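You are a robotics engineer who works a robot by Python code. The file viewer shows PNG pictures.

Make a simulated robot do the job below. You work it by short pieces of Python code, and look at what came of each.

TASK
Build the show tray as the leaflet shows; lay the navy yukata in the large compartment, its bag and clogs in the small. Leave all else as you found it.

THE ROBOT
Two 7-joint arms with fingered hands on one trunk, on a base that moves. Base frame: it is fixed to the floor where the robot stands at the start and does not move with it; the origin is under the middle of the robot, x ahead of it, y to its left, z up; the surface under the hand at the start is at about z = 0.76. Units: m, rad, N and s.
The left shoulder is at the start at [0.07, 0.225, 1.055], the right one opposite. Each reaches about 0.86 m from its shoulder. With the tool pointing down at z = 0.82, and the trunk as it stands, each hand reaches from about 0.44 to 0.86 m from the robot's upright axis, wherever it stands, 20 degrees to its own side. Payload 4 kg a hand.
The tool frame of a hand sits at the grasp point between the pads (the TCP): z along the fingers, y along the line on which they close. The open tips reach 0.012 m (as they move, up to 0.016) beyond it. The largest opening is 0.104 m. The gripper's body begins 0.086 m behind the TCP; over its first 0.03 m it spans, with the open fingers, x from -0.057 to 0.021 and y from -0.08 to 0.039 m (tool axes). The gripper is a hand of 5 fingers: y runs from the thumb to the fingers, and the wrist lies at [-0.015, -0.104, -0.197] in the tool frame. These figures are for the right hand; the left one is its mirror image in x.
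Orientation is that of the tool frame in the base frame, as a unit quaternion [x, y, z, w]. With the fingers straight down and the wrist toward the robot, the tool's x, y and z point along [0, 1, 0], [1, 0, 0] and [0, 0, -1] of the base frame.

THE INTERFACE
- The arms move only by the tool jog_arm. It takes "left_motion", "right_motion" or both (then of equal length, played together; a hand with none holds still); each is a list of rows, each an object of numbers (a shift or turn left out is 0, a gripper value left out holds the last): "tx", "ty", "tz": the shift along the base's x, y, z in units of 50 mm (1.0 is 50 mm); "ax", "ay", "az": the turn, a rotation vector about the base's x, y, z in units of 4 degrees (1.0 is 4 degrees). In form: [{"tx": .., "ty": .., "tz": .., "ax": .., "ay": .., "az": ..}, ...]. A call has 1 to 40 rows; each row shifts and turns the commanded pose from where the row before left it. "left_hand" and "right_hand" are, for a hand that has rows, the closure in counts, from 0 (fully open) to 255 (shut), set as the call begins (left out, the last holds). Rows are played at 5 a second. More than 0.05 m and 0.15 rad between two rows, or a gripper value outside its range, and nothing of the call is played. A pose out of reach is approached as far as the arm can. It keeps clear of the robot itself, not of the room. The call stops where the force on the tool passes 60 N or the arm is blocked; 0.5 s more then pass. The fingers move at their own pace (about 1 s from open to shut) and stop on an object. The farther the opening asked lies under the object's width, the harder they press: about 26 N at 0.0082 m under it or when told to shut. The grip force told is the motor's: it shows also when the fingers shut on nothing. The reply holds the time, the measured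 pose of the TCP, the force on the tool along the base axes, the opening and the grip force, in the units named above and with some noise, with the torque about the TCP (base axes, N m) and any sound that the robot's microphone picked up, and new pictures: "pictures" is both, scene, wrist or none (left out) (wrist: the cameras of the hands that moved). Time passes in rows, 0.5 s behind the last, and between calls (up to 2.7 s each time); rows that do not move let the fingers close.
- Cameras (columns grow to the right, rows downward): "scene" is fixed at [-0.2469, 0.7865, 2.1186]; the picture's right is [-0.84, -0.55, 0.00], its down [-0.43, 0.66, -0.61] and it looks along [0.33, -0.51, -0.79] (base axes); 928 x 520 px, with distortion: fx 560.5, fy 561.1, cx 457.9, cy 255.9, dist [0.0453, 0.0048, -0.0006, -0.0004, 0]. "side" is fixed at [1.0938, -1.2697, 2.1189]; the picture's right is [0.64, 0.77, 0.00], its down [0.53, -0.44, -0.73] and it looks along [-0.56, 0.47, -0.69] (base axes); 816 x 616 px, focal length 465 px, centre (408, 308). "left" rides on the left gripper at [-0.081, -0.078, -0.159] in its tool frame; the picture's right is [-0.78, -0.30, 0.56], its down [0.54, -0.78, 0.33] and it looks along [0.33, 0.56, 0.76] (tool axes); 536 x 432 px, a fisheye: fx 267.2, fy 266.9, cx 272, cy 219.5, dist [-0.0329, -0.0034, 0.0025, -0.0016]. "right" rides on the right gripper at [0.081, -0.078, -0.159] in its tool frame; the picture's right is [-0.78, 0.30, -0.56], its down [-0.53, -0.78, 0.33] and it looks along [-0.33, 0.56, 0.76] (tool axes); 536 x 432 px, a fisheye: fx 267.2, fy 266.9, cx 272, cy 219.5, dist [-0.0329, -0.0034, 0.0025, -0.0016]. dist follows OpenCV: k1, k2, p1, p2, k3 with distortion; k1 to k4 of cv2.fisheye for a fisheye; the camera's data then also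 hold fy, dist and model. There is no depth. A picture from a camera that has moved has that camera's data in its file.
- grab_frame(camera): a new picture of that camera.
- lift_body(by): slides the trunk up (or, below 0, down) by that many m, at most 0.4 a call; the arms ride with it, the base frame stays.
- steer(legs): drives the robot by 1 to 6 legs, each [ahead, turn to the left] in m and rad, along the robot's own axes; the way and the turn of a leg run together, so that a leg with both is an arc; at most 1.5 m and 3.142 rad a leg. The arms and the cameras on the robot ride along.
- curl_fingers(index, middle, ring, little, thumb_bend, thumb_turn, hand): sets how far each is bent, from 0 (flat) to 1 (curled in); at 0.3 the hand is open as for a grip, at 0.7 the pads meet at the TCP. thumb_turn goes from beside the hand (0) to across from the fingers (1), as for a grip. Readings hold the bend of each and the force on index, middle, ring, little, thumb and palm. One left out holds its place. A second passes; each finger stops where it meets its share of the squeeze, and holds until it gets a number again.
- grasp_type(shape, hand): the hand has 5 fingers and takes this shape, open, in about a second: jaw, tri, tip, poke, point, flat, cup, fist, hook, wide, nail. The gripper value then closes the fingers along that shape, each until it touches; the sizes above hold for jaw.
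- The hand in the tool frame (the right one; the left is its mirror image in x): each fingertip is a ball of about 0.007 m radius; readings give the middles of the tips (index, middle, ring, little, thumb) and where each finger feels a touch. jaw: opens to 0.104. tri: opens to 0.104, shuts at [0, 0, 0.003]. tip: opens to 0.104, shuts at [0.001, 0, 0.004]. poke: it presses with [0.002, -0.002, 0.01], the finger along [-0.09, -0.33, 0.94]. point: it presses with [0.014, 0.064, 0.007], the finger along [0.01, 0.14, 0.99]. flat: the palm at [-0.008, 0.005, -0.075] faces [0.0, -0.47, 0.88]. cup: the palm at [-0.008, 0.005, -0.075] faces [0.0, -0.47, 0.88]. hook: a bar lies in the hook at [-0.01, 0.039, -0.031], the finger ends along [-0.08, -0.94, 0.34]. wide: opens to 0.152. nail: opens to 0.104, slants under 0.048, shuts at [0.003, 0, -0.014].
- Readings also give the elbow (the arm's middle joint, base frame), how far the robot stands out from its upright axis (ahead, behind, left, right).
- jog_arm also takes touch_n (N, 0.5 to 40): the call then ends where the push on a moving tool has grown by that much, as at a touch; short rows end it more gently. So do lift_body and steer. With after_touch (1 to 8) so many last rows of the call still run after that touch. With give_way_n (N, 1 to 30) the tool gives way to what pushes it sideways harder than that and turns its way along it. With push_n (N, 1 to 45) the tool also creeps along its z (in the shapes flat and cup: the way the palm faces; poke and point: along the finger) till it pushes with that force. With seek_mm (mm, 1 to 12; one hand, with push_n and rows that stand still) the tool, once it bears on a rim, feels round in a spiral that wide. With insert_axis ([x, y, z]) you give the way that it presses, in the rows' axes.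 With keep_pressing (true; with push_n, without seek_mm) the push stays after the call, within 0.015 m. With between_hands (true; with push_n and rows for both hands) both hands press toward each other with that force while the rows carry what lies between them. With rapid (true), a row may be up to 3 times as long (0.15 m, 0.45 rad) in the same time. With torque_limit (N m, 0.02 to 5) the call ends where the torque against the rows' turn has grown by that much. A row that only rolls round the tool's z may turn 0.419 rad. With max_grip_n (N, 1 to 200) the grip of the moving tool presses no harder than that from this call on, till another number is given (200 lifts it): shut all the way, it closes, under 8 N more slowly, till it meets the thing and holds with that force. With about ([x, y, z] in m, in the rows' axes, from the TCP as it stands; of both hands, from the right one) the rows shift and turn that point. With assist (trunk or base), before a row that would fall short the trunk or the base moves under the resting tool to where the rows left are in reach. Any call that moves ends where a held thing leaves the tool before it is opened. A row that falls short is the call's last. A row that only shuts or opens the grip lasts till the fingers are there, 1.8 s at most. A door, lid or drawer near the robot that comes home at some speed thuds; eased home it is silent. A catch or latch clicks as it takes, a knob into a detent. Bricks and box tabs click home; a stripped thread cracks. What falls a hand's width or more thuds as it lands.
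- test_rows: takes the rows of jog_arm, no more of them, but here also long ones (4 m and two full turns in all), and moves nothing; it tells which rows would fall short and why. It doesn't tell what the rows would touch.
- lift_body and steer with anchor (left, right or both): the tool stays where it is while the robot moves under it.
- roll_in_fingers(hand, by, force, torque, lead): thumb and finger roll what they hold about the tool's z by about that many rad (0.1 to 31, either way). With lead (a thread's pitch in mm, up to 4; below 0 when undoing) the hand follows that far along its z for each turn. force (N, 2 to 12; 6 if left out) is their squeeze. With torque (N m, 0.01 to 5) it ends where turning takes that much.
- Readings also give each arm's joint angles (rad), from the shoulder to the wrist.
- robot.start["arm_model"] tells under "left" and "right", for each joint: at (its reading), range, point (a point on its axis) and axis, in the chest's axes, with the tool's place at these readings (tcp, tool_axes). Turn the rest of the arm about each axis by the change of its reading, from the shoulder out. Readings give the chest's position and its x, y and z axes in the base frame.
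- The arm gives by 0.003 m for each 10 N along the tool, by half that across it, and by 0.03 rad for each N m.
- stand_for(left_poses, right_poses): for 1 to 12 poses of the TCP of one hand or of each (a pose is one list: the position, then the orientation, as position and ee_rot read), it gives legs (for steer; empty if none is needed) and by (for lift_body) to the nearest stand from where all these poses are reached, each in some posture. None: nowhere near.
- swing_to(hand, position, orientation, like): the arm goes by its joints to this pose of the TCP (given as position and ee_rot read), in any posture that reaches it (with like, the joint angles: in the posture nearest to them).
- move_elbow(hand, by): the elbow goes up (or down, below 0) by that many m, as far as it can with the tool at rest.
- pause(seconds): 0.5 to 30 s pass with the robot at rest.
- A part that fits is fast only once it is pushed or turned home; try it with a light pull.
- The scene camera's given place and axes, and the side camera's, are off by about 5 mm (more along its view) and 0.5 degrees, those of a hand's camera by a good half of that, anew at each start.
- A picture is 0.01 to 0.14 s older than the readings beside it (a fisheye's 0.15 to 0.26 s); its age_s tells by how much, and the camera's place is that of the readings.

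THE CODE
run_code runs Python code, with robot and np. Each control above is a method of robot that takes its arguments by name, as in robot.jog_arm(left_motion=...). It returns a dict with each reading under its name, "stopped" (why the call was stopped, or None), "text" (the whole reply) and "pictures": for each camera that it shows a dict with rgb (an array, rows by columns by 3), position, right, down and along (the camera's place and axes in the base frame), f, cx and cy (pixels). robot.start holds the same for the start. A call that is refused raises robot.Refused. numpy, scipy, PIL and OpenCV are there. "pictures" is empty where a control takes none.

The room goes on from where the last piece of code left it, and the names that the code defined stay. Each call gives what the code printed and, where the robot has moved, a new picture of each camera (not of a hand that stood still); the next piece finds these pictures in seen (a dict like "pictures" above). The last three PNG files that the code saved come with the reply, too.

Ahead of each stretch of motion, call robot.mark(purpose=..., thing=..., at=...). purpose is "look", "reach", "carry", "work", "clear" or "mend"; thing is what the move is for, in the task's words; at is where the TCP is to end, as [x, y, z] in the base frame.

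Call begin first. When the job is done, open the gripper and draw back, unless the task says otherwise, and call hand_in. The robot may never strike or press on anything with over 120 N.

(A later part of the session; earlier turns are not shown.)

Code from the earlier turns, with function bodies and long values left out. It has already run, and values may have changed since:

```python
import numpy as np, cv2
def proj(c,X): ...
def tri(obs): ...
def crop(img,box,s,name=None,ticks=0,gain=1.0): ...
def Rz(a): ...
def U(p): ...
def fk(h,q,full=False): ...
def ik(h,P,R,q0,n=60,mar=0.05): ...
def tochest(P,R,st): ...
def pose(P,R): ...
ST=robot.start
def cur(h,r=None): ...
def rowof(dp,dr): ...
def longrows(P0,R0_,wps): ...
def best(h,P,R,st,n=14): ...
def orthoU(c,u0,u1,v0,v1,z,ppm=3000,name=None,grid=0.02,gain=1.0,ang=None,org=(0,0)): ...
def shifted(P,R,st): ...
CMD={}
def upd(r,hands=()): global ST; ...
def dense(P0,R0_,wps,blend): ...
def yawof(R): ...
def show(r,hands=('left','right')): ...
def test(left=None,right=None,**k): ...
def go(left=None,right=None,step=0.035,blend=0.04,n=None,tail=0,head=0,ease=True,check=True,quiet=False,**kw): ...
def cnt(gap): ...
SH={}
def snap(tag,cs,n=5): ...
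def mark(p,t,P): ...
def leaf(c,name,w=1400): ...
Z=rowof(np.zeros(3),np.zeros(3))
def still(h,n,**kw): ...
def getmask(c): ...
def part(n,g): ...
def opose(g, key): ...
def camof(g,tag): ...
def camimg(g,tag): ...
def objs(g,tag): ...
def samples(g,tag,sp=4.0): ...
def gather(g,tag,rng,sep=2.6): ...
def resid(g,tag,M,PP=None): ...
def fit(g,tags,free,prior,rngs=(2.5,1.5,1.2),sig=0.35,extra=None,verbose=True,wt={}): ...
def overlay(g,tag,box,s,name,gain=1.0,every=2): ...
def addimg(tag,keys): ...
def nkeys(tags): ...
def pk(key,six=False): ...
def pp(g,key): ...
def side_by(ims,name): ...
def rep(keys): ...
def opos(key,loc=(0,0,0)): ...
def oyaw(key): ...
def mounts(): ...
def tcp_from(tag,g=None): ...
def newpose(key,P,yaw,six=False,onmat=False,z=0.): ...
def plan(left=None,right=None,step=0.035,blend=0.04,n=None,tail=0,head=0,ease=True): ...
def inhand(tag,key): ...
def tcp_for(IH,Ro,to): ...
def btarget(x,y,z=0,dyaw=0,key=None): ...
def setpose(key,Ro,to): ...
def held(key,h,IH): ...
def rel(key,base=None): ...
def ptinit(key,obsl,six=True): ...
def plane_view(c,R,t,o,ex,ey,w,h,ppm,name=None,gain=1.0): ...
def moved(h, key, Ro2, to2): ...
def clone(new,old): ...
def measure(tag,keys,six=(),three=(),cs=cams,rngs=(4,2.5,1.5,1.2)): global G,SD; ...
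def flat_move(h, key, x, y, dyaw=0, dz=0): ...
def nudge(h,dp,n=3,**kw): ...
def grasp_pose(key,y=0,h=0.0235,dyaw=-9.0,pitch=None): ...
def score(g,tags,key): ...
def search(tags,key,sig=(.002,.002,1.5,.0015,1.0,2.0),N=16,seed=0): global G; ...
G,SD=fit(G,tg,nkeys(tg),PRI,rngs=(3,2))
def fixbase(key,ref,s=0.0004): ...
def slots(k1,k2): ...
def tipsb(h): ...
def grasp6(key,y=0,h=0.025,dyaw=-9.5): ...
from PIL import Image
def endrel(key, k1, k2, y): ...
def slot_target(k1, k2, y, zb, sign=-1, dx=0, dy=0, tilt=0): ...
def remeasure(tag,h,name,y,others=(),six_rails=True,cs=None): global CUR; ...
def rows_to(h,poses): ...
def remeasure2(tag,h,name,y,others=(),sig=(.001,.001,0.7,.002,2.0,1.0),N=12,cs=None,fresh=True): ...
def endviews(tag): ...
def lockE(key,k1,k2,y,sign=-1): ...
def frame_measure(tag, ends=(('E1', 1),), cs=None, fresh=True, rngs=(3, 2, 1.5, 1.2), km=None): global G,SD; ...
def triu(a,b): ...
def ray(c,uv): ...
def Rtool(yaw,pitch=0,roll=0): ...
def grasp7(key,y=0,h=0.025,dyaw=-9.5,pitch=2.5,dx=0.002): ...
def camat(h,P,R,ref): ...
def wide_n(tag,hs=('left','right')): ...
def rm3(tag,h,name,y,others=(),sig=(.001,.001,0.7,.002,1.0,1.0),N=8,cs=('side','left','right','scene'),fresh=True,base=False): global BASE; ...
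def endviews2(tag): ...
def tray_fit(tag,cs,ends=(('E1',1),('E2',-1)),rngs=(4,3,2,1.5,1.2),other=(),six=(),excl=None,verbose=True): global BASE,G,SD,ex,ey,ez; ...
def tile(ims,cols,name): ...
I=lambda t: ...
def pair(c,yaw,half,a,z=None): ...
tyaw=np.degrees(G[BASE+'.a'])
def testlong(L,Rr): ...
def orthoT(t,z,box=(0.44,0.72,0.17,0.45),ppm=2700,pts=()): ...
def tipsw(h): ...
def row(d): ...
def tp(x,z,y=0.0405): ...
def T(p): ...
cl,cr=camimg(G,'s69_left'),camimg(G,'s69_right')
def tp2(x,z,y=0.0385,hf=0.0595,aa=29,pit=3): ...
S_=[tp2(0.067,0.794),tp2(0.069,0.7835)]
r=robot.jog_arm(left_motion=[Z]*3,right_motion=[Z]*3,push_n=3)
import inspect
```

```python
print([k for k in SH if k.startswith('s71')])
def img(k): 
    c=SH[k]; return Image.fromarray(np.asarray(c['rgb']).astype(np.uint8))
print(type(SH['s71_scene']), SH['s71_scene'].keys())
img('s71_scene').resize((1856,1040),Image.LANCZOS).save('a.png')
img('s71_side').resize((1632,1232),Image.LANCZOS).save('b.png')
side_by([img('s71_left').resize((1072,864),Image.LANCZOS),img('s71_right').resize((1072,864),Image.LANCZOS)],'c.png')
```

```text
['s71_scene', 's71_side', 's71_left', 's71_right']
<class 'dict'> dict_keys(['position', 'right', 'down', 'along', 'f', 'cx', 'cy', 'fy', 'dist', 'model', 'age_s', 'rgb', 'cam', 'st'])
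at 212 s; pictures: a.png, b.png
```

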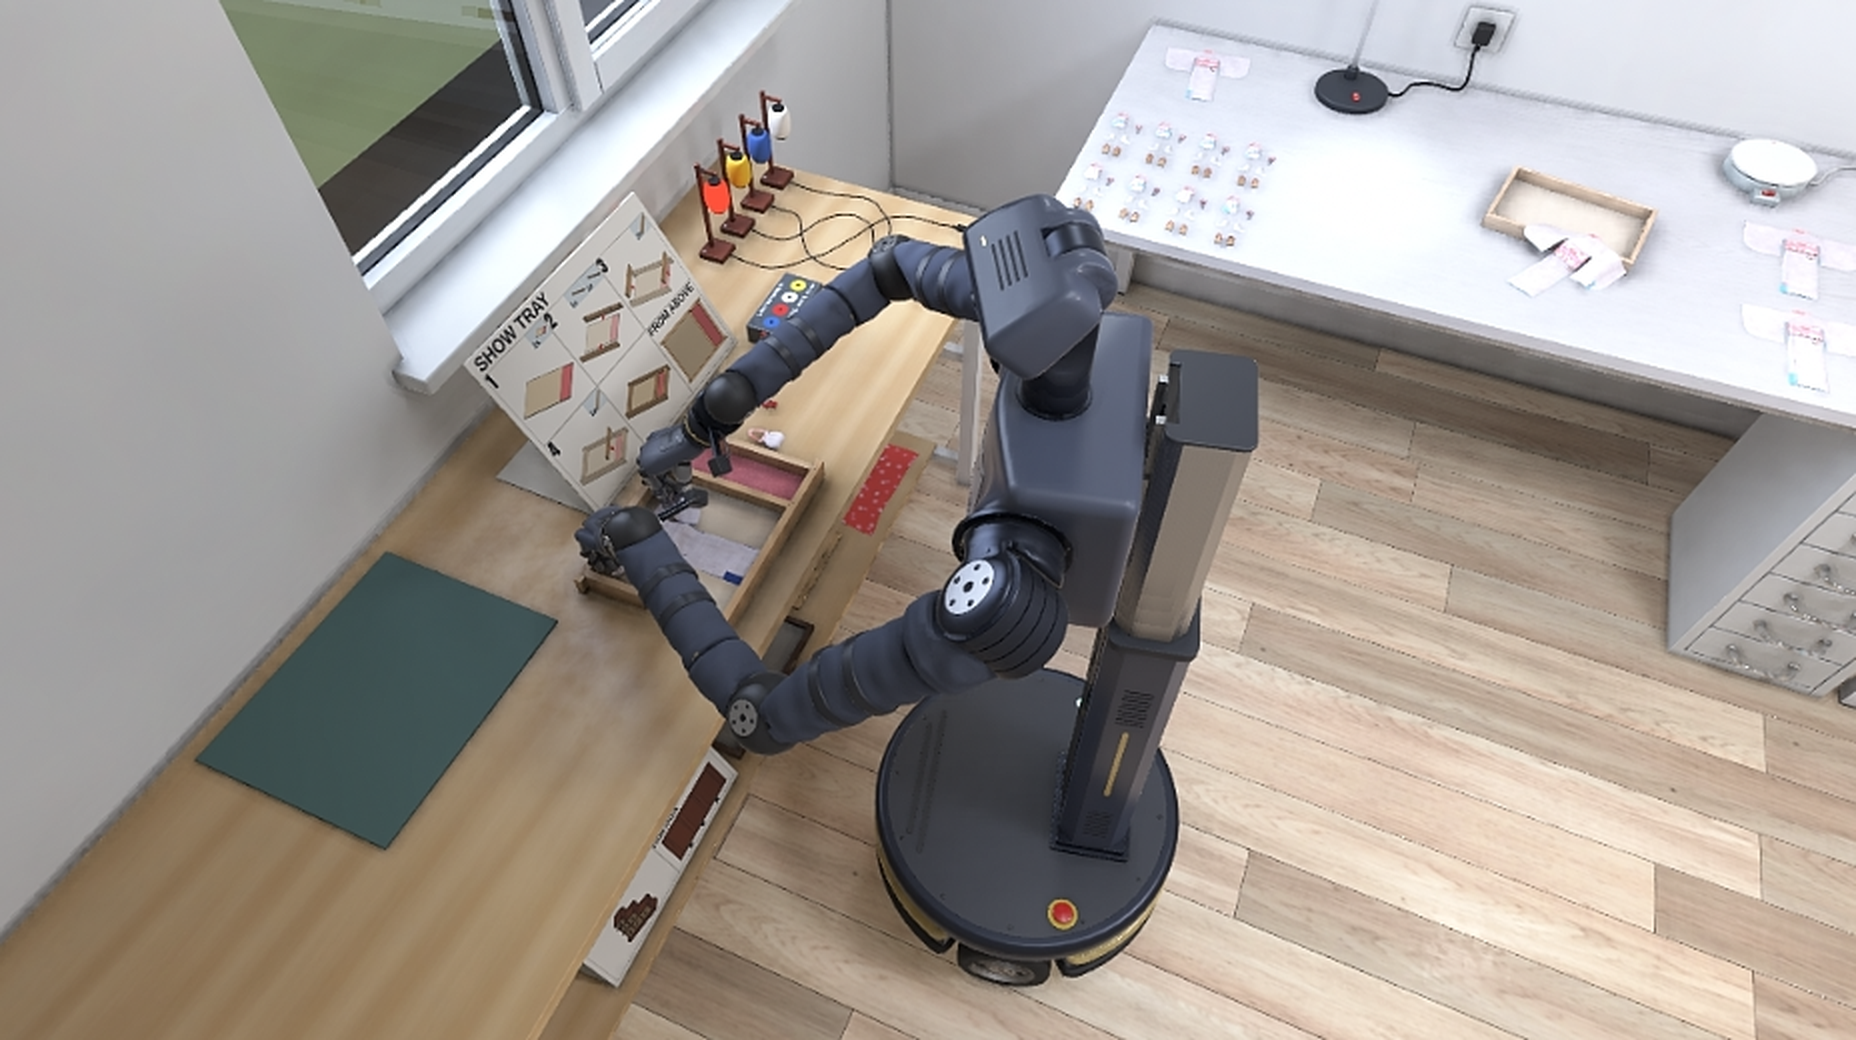

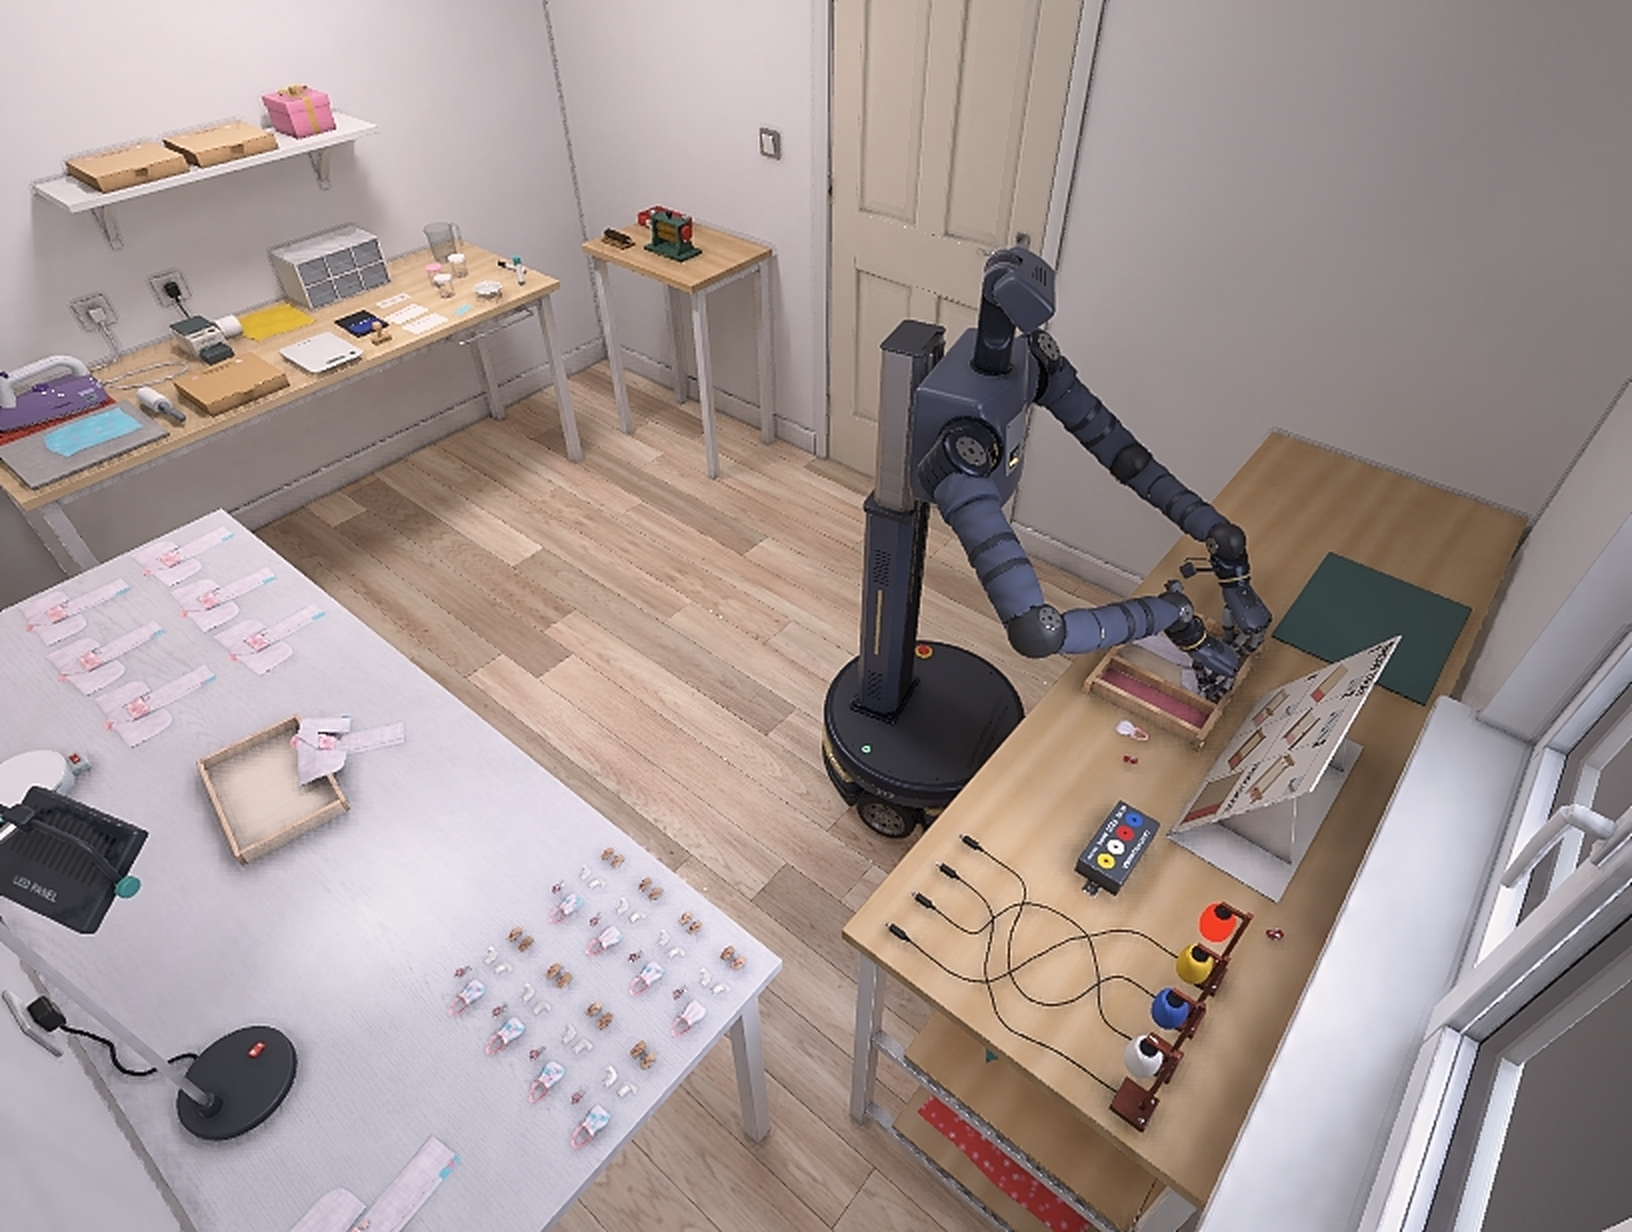

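```python
img('s71_left').resize((1072,864),Image.LANCZOS).save('a.png'); img('s71_right').resize((1072,864),Image.LANCZOS).save('b.png')
for h in ('left','right'):
    print(h, np.round([T(p) for p in tipsw(h)],1), T(cur(h)[0]), T(CMD[h][0]))
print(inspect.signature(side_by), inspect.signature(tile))
```

```text
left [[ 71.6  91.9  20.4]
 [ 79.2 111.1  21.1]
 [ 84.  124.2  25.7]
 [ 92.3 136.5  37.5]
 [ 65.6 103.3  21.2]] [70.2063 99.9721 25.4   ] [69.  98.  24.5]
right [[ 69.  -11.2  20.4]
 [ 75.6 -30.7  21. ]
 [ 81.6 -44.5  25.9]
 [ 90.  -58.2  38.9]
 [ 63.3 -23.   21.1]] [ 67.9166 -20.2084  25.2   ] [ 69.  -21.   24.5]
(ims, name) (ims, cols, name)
at 212 s; pictures: a.png, b.png
```

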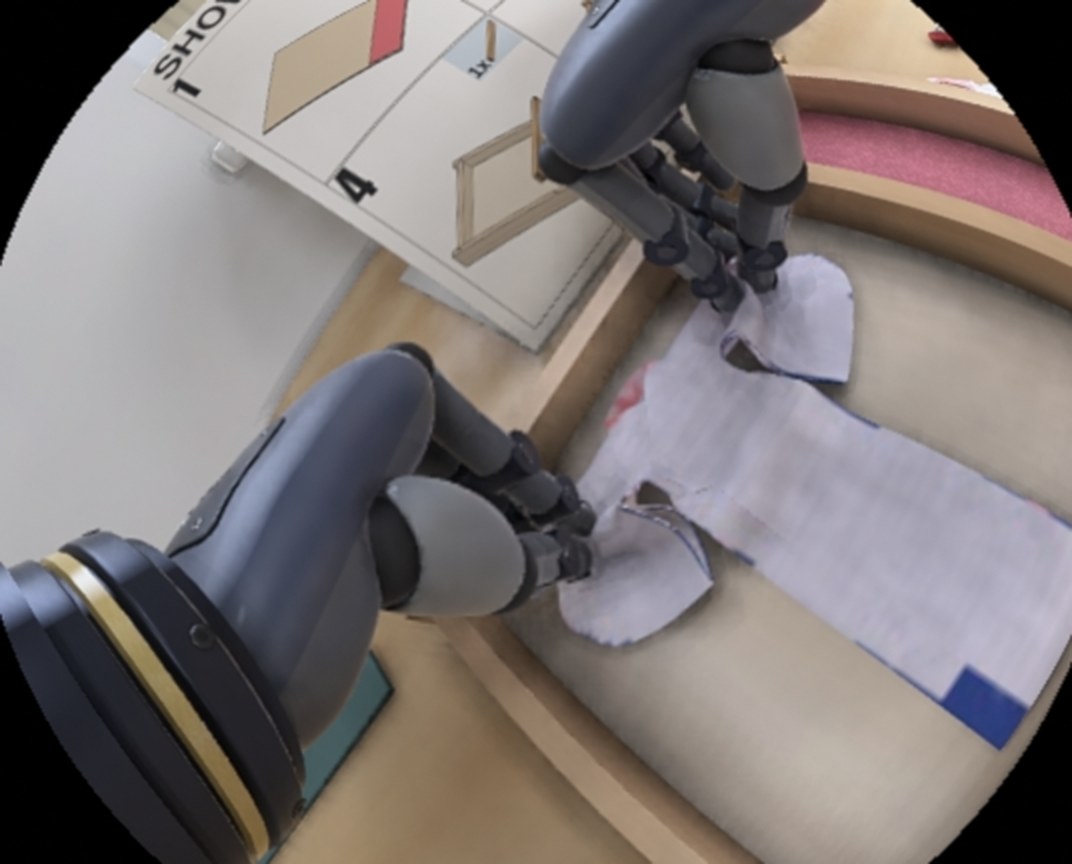

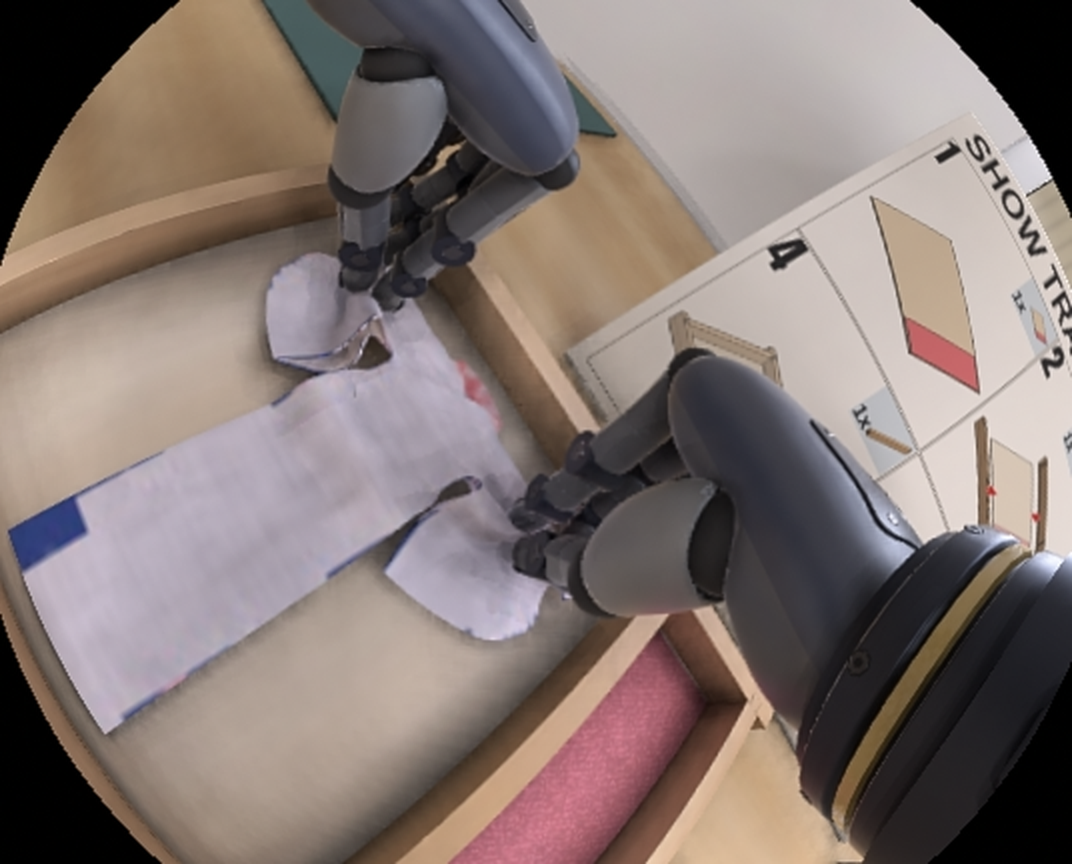

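```python
mark('clear','navy yukata',cur('left')[0]+np.array([0,0,0.07]))
r=robot.curl_fingers(thumb_bend=0.5,hand='left'); upd(r); show(r)
print(r['left_bend'],r['left_finger forces'],np.round([T(p) for p in tipsw('left')],1))
snap('s72',['left','right'],3)
img('s72_left').resize((1072,864),Image.LANCZOS).save('a.png'); img('s72_right').resize((1072,864),Image.LANCZOS).save('b.png')
```

```text
left uvz [0.6574 0.1075 0.784 ] yaw -17.83 err mm [1.  1.1 0.5] rot [ 0.15 -0.26 -0.11] F [ 0.6 -1.1  3.4] M [0.02 0.06 0.02] gap 0.0032 grip 0.0 [0.1, 0.1, 0.0, 0.0, 0.0, 0.1] elbow [0.29 0.32 0.96]
right uvz [ 0.6573 -0.0116  0.7842] yaw 40.21 err mm [-1.3  1.   0.7] rot [-0.33 -0.32 -0.11] F [-0.4  1.   3.6] M [-0.03  0.03 -0.02] gap 0.0 grip 26.0 [0.1, 0.1, 0.0, 0.1, 0.0, 0.1] elbow [ 0.43 -0.35  1.04]
t 212.8 base [0.0459, 0.0006, 0.404] chest z 1.1738
[0.77, 0.75, 0.72, 0.72, 0.58, 1.0] [0.1, 0.1, 0.0, 0.0, 0.0, 0.1] [[ 51.8 106.2  29.9]
 [ 68.2 111.8  24.9]
 [ 83.9 123.3  25.3]
 [ 92.1 135.6  37.2]
 [ 46.2 119.6  20.6]]
at 213 s; pictures: scene, left, side, a.png, b.png
```

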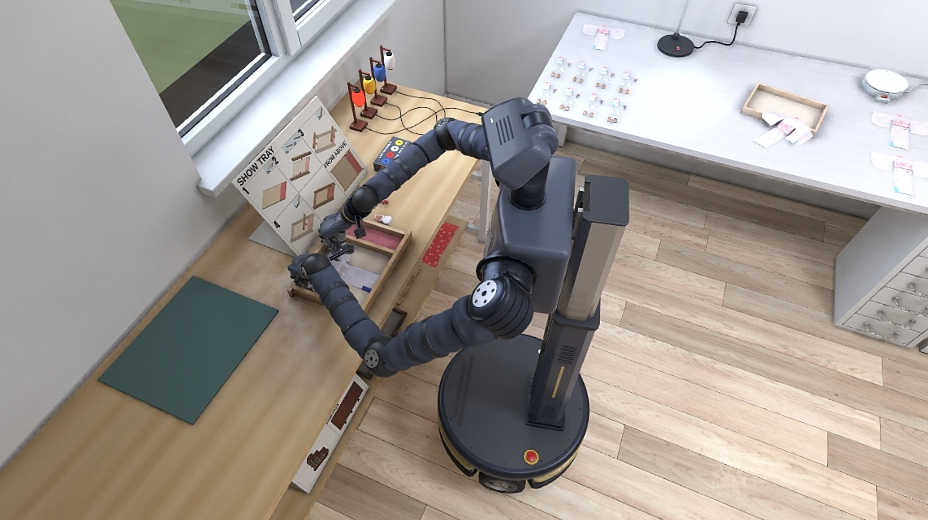

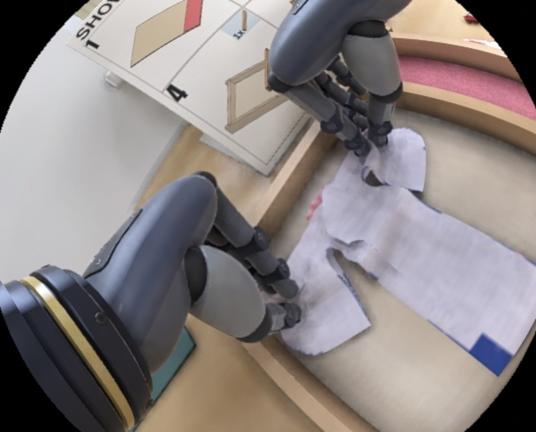

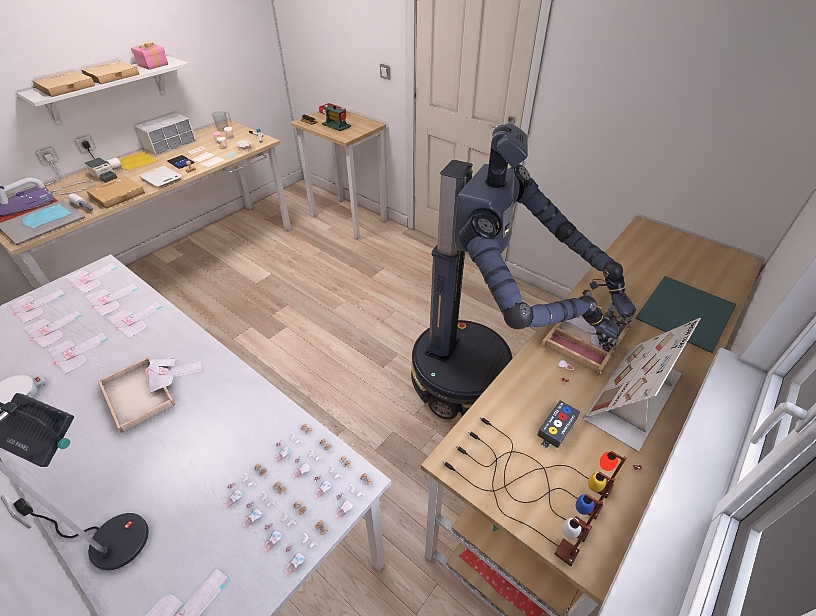

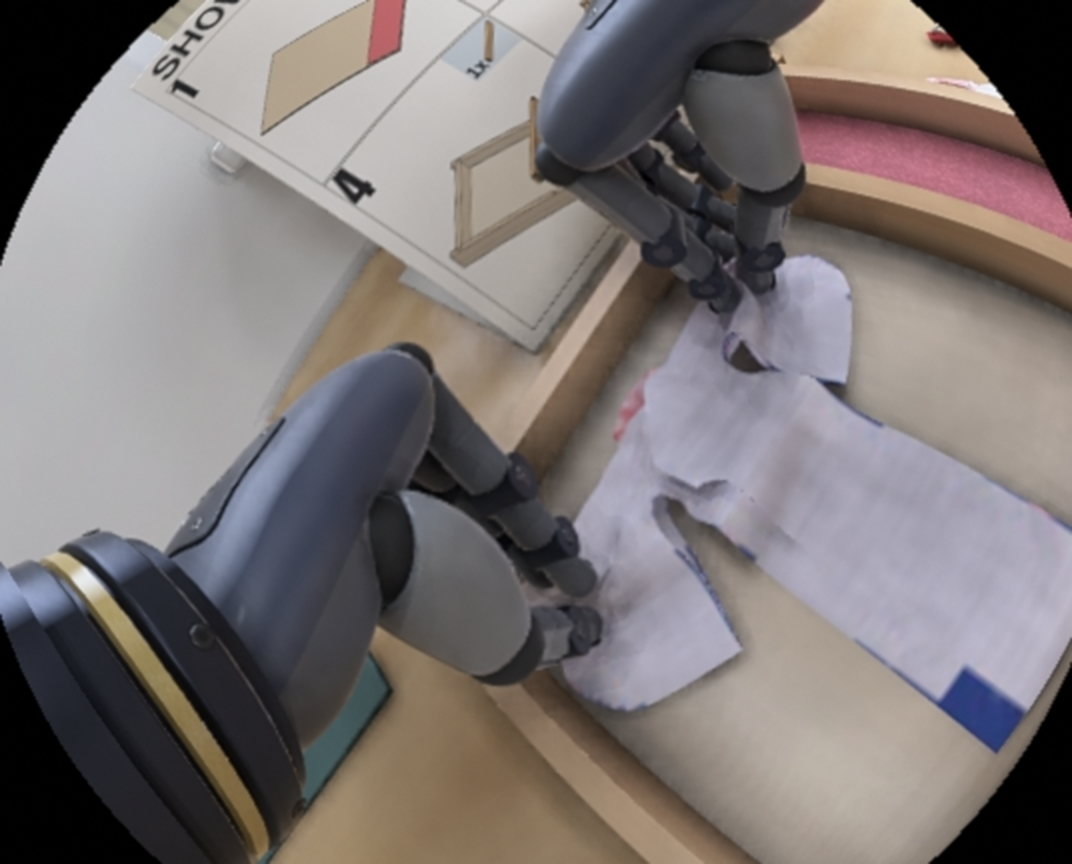

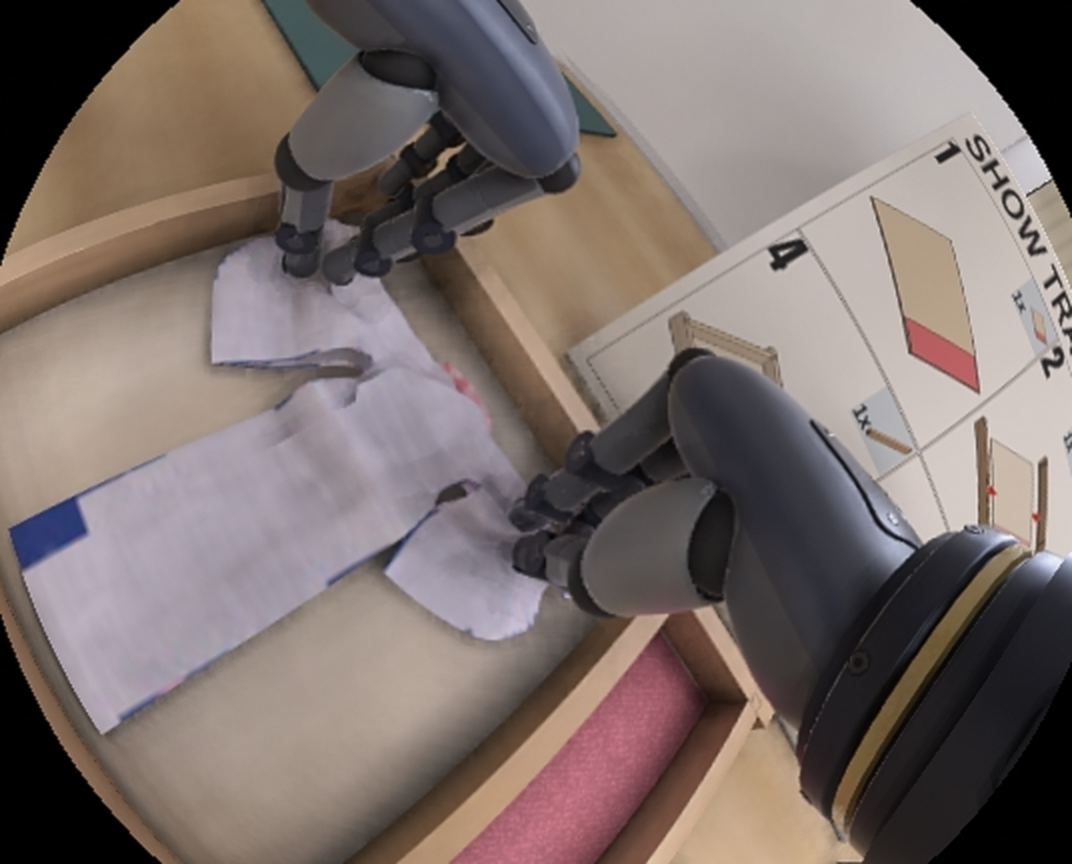

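```python
r=robot.curl_fingers(index=0.66,middle=0.69,ring=0.72,little=0.72,thumb_bend=0.58,hand='right'); upd(r); show(r)
print(r['right_bend'],r['right_finger forces'],np.round([T(p) for p in tipsw('right')],1))
print(r['left_bend'],np.round([T(p) for p in tipsw('left')],1))
snap('s73',['left','right'],3)
img('s73_left').resize((1072,864),Image.LANCZOS).save('a.png'); img('s73_right').resize((1072,864),Image.LANCZOS).save('b.png')
```

```text
left uvz [0.6572 0.1078 0.7839] yaw -17.83 err mm [0.8 1.4 0.4] rot [ 0.15 -0.26 -0.11] F [ 0.5 -0.3  2.9] M [ 0.06  0.08 -0.01] gap 0.0032 grip 0.2 [0.0, 0.0, 0.0, 0.0, 0.0, 0.0] elbow [0.29 0.33 0.96]
right uvz [ 0.6588 -0.0131  0.784 ] yaw 40.21 err mm [ 0.2 -0.6  0.5] rot [-0.33 -0.32 -0.11] F [-0.7  0.2  4.1] M [-0.01 -0.02 -0.04] gap 0.0221 grip 0.1 [0.0, 0.1, 0.1, 0.0, 0.0, 0.0] elbow [ 0.43 -0.35  1.04]
t 214.0 base [0.0459, 0.0006, 0.404] chest z 1.1738
[0.6, 0.69, 0.72, 0.72, 0.58, 1.0] [0.0, 0.1, 0.1, 0.0, 0.0, 0.0] [[ 78.1  -9.7  18.3]
 [ 81.3 -27.2  21.4]
 [ 84.1 -43.8  27.8]
 [ 93.  -54.9  40.7]
 [ 50.9 -36.6  22.3]]
[0.77, 0.75, 0.72, 0.72, 0.58, 1.0] [[ 51.5 106.5  29.8]
 [ 67.1 112.7  26.7]
 [ 83.6 123.6  25.2]
 [ 91.9 135.9  37.1]
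 [ 45.1 120.1  20.9]]
at 214 s; pictures: scene, right, side, a.png, b.png
```

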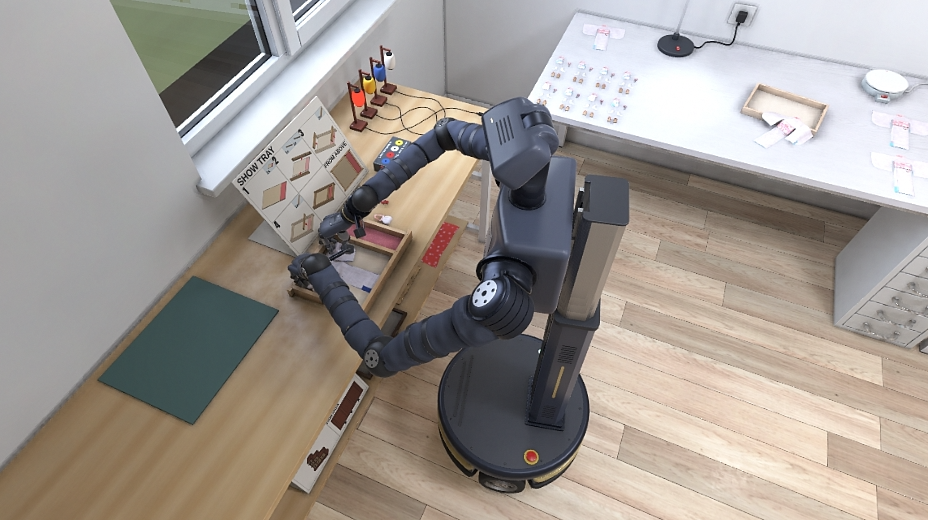

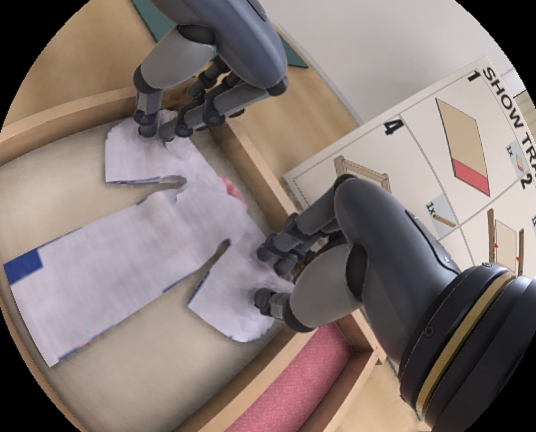

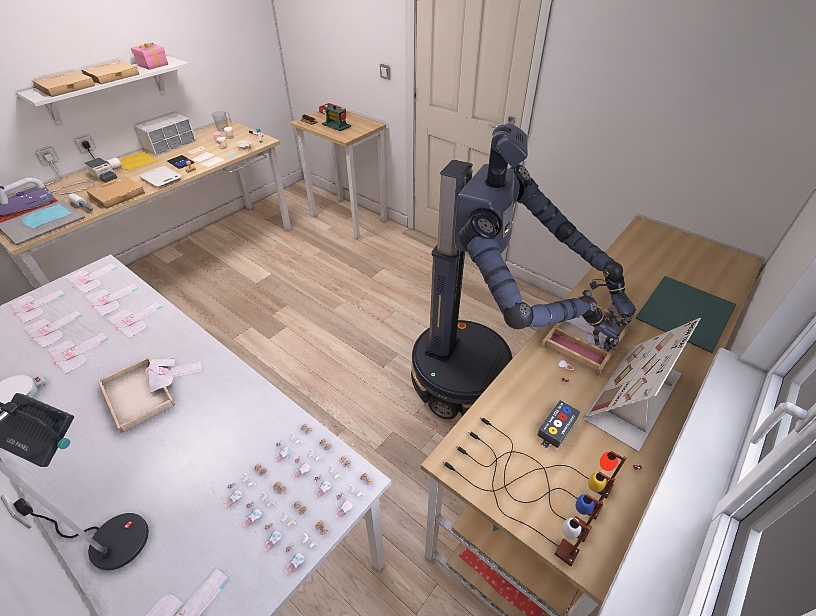

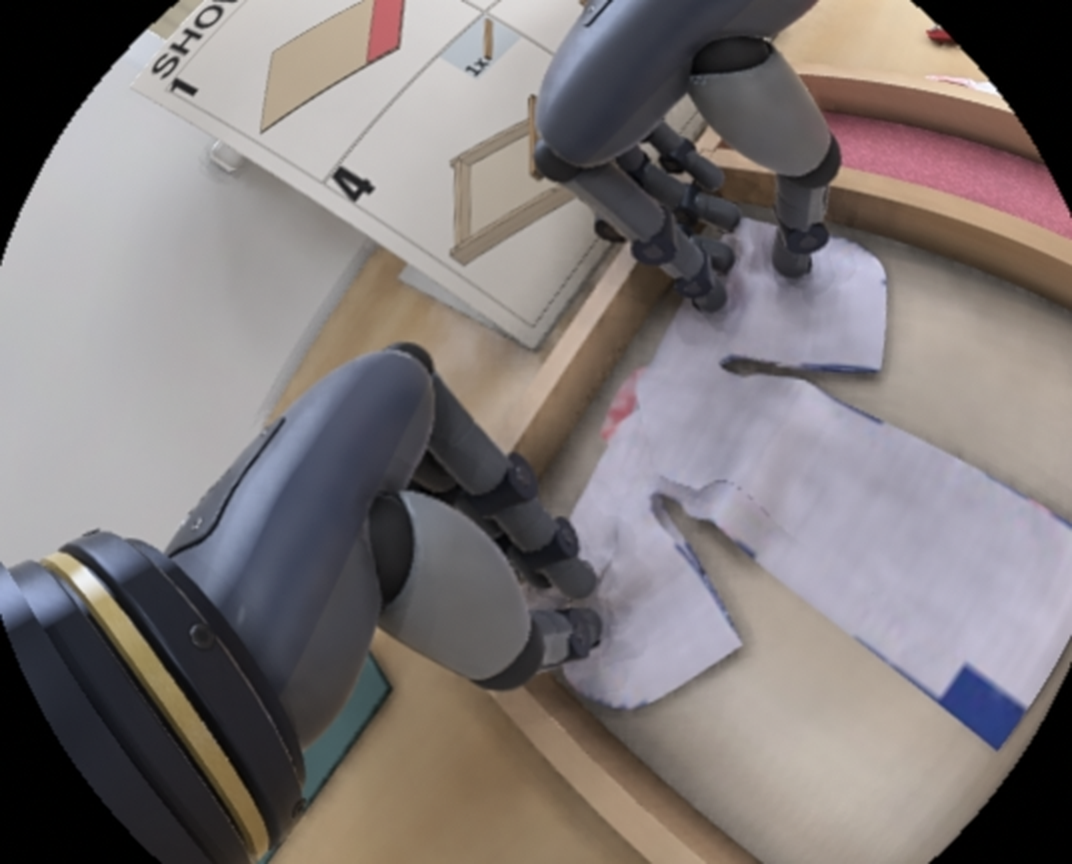

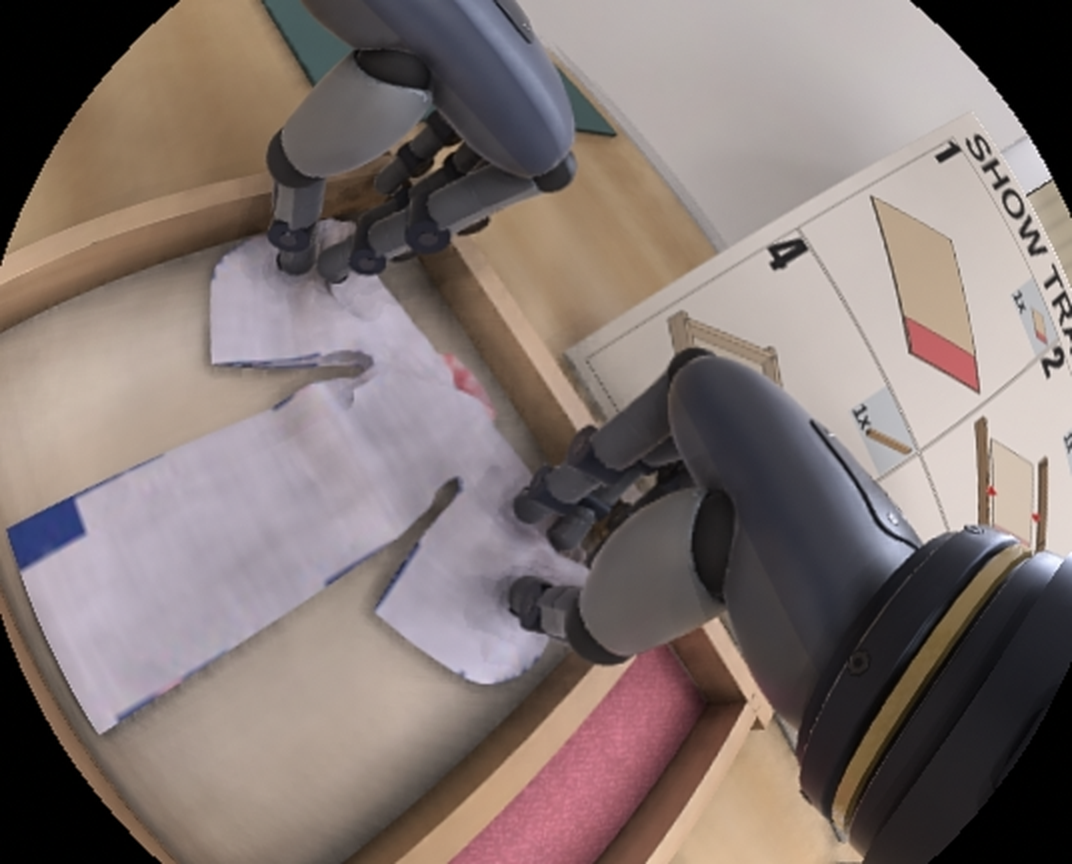

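```python
keys=list(SH.keys()); print(keys)
ims=[img(k).resize((536,432)) for k in keys if k.split('_')[0] in ('s65','s66','s67','s68') and k.split('_')[1] in('left','right')]
print(len(ims))
W_=4; import math
can=Image.new('RGB',(536*W_,432*math.ceil(len(ims)/W_)))
for i,m in enumerate(ims): can.paste(m,(536*(i%W_),432*(i//W_)))
can.save('a.png')
```

```text
['s0_scene', 's0_side', 's0_left', 's0_right', 's1_scene', 's1_side', 's1_left', 's1_right', 's2_scene', 's2_side', 's2_left', 's2_right', 's3_left', 's3_right', 's4_left', 's4_right', 's5_left', 's5_right', 's5_scene', 's6_left', 's7_left', 's7_scene', 's7_side', 's8_left', 's8_scene', 's9_left', 's10_scene', 's10_side', 's10_left', 's10_right', 's11_scene', 's11_side', 's11_left', 's11_right', 's12_scene', 's12_side', 's12_left', 's12_right', 's13_scene', 's13_side', 's13_left', 's13_right', 's14_left', 's14_right', 's15_left', 's15_right', 's16_left', 's16_right', 's17_left', 's17_right', 's18_scene', 's18_side', 's18_left', 's18_right', 's19_left', 's19_scene', 's19_side', 's20_left', 's20_scene', 's21_scene', 's21_side', 's21_left', 's21_right', 's22_scene', 's22_side', 's22_left', 's22_right', 's23_scene', 's23_side', 's23_left', 's23_right', 's24_scene', 's24_side', 's24_left', 's24_right', 's25_left', 's25_right', 's26_left', 's26_right', 's27_scene', 's27_side', 's27_left', 's27_right', 's28_scene', 's28_side', 's28_left', 's28_right', 's29_scene', 's29_side', 's29_left', 's29_right', 's30_scene', 's30_side', 's30_left', 's30_right', 's31_scene', 's31_side', 's31_left', 's31_right', 's32_scene', 's32_side', 's32_left', 's32_right', 's33_scene', 's33_side', 's33_left', 's33_right', 's34_scene', 's34_side', 's34_left', 's34_right', 's35_scene', 's35_side', 's35_left', 's35_right', 's36_scene', 's36_side', 's36_left',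 's36_right', 's37_scene', 's37_side', 's37_left', 's37_right', 's38_scene', 's38_side', 's38_left', 's38_right', 's39_scene', 's39_side', 's39_left', 's39_right', 's40_left', 's40_right', 's41_left', 's41_right', 's42_scene', 's42_side', 's42_left', 's42_right', 's43_scene', 's43_side', 's43_left', 's43_right', 's44_left', 's44_side', 's44_scene', 's45_left', 's45_side', 's45_scene', 's46_side', 's46_left', 's46_right', 's46_scene', 's47_side', 's47_left', 's47_right', 's47_scene', 's48_side', 's48_left', 's48_right', 's48_scene', 's49_side', 's49_left', 's49_right', 's49_scene', 's50_scene', 's50_side', 's50_left', 's50_right', 's51_scene', 's51_side', 's51_left', 's51_right', 's52_scene', 's52_side', 's52_left', 's52_right', 's53_scene', 's53_side', 's53_left', 's53_right', 's54_side', 's54_left', 's54_right', 's54_scene', 's55_side', 's55_left', 's55_right', 's55_scene', 's56_side', 's56_left', 's56_right', 's56_scene', 's57_side', 's57_left', 's57_right', 's57_scene', 's58_side', 's58_left', 's58_right', 's58_scene', 's59_side', 's59_left', 's59_right', 's59_scene', 's60_scene', 's60_side', 's60_left', 's60_right', 's61_side', 's61_left', 's61_right', 's61_scene', 's62_scene', 's62_side', 's62_left', 's62_right', 's63_scene', 's63_side', 's63_left', 's63_right', 's64_scene', 's64_side', 's64_left', 's64_right', 's65_left', 's65_right', 's66_scene', 's66_side', 's66_left', 's66_right', 's67_scene', 's67_side', 's67_left', 's67_right', 's68_scene', 's68_side', 's68_left', 's68_right', 's69_scene', 's69_side', 's69_left', 's69_right', 's70_left', 's70_right', 's71_scene', 's71_side', 's71_left', 's71_right', 's72_left', 's72_right', 's73_left', 's73_right']
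8
at 214 s; pictures: none, as the robot has not moved
```

View a.png

```text
The path a.png is not an absolute path, it should start with `/`. Maybe you meant /a.png?
```

```python
import os; print(os.getcwd(), can.size)
can.resize((1800,int(1800*can.size[1]/can.size[0]))).save('m1.png')
```

```text
/workdir/runs/start0 (2144, 864)
at 214 s; pictures: m1.png
```

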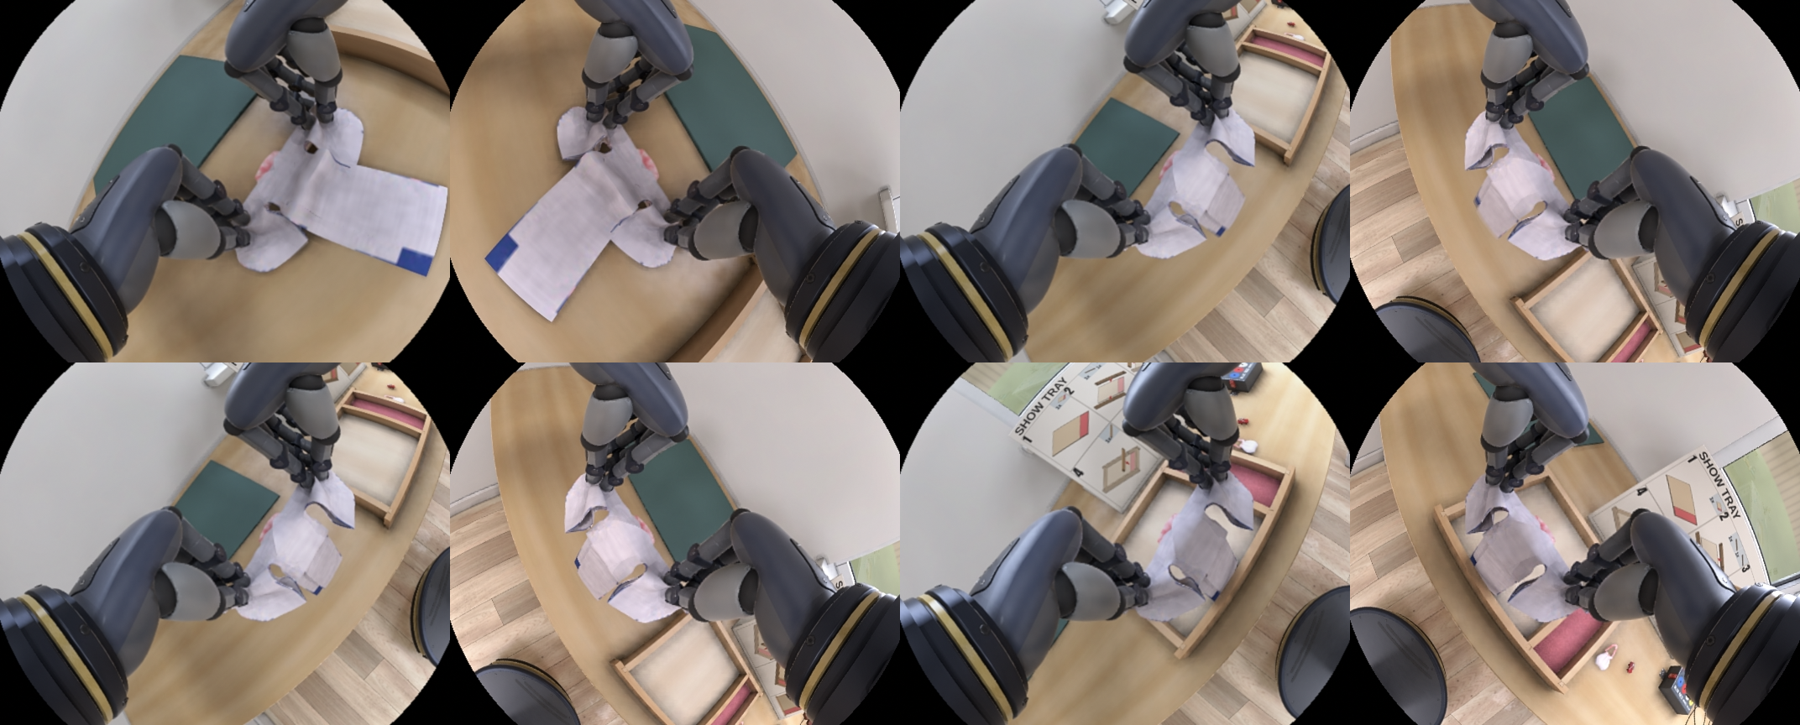

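```python
ims=[]
for t in ('s66','s67','s68','s69'):
    for cam in ('side','scene'):
        c=SH[t+'_'+cam]; st=c['st']
        p=(np.array(st['left_position'])+np.array(st['right_position']))/2-np.array([0,0,0.07])
        uv=np.array(proj(c,p)).ravel()
        b=(int(uv[0]-50),int(uv[1]-50),int(uv[0]+50),int(uv[1]+50))
        ims.append(img(t+'_'+cam).crop(b).resize((450,450),Image.LANCZOS))
can=Image.new('RGB',(1800,900))
for i,m in enumerate(ims): can.paste(m,(450*(i//2),450*(i%2)))
can.save('m2.png')
c=img('s0_scene').crop((130,200,430,450)).resize((1200,1000),Image.LANCZOS); c.save('m3.png')
```

```text
at 214 s; pictures: m2.png, m3.png
```

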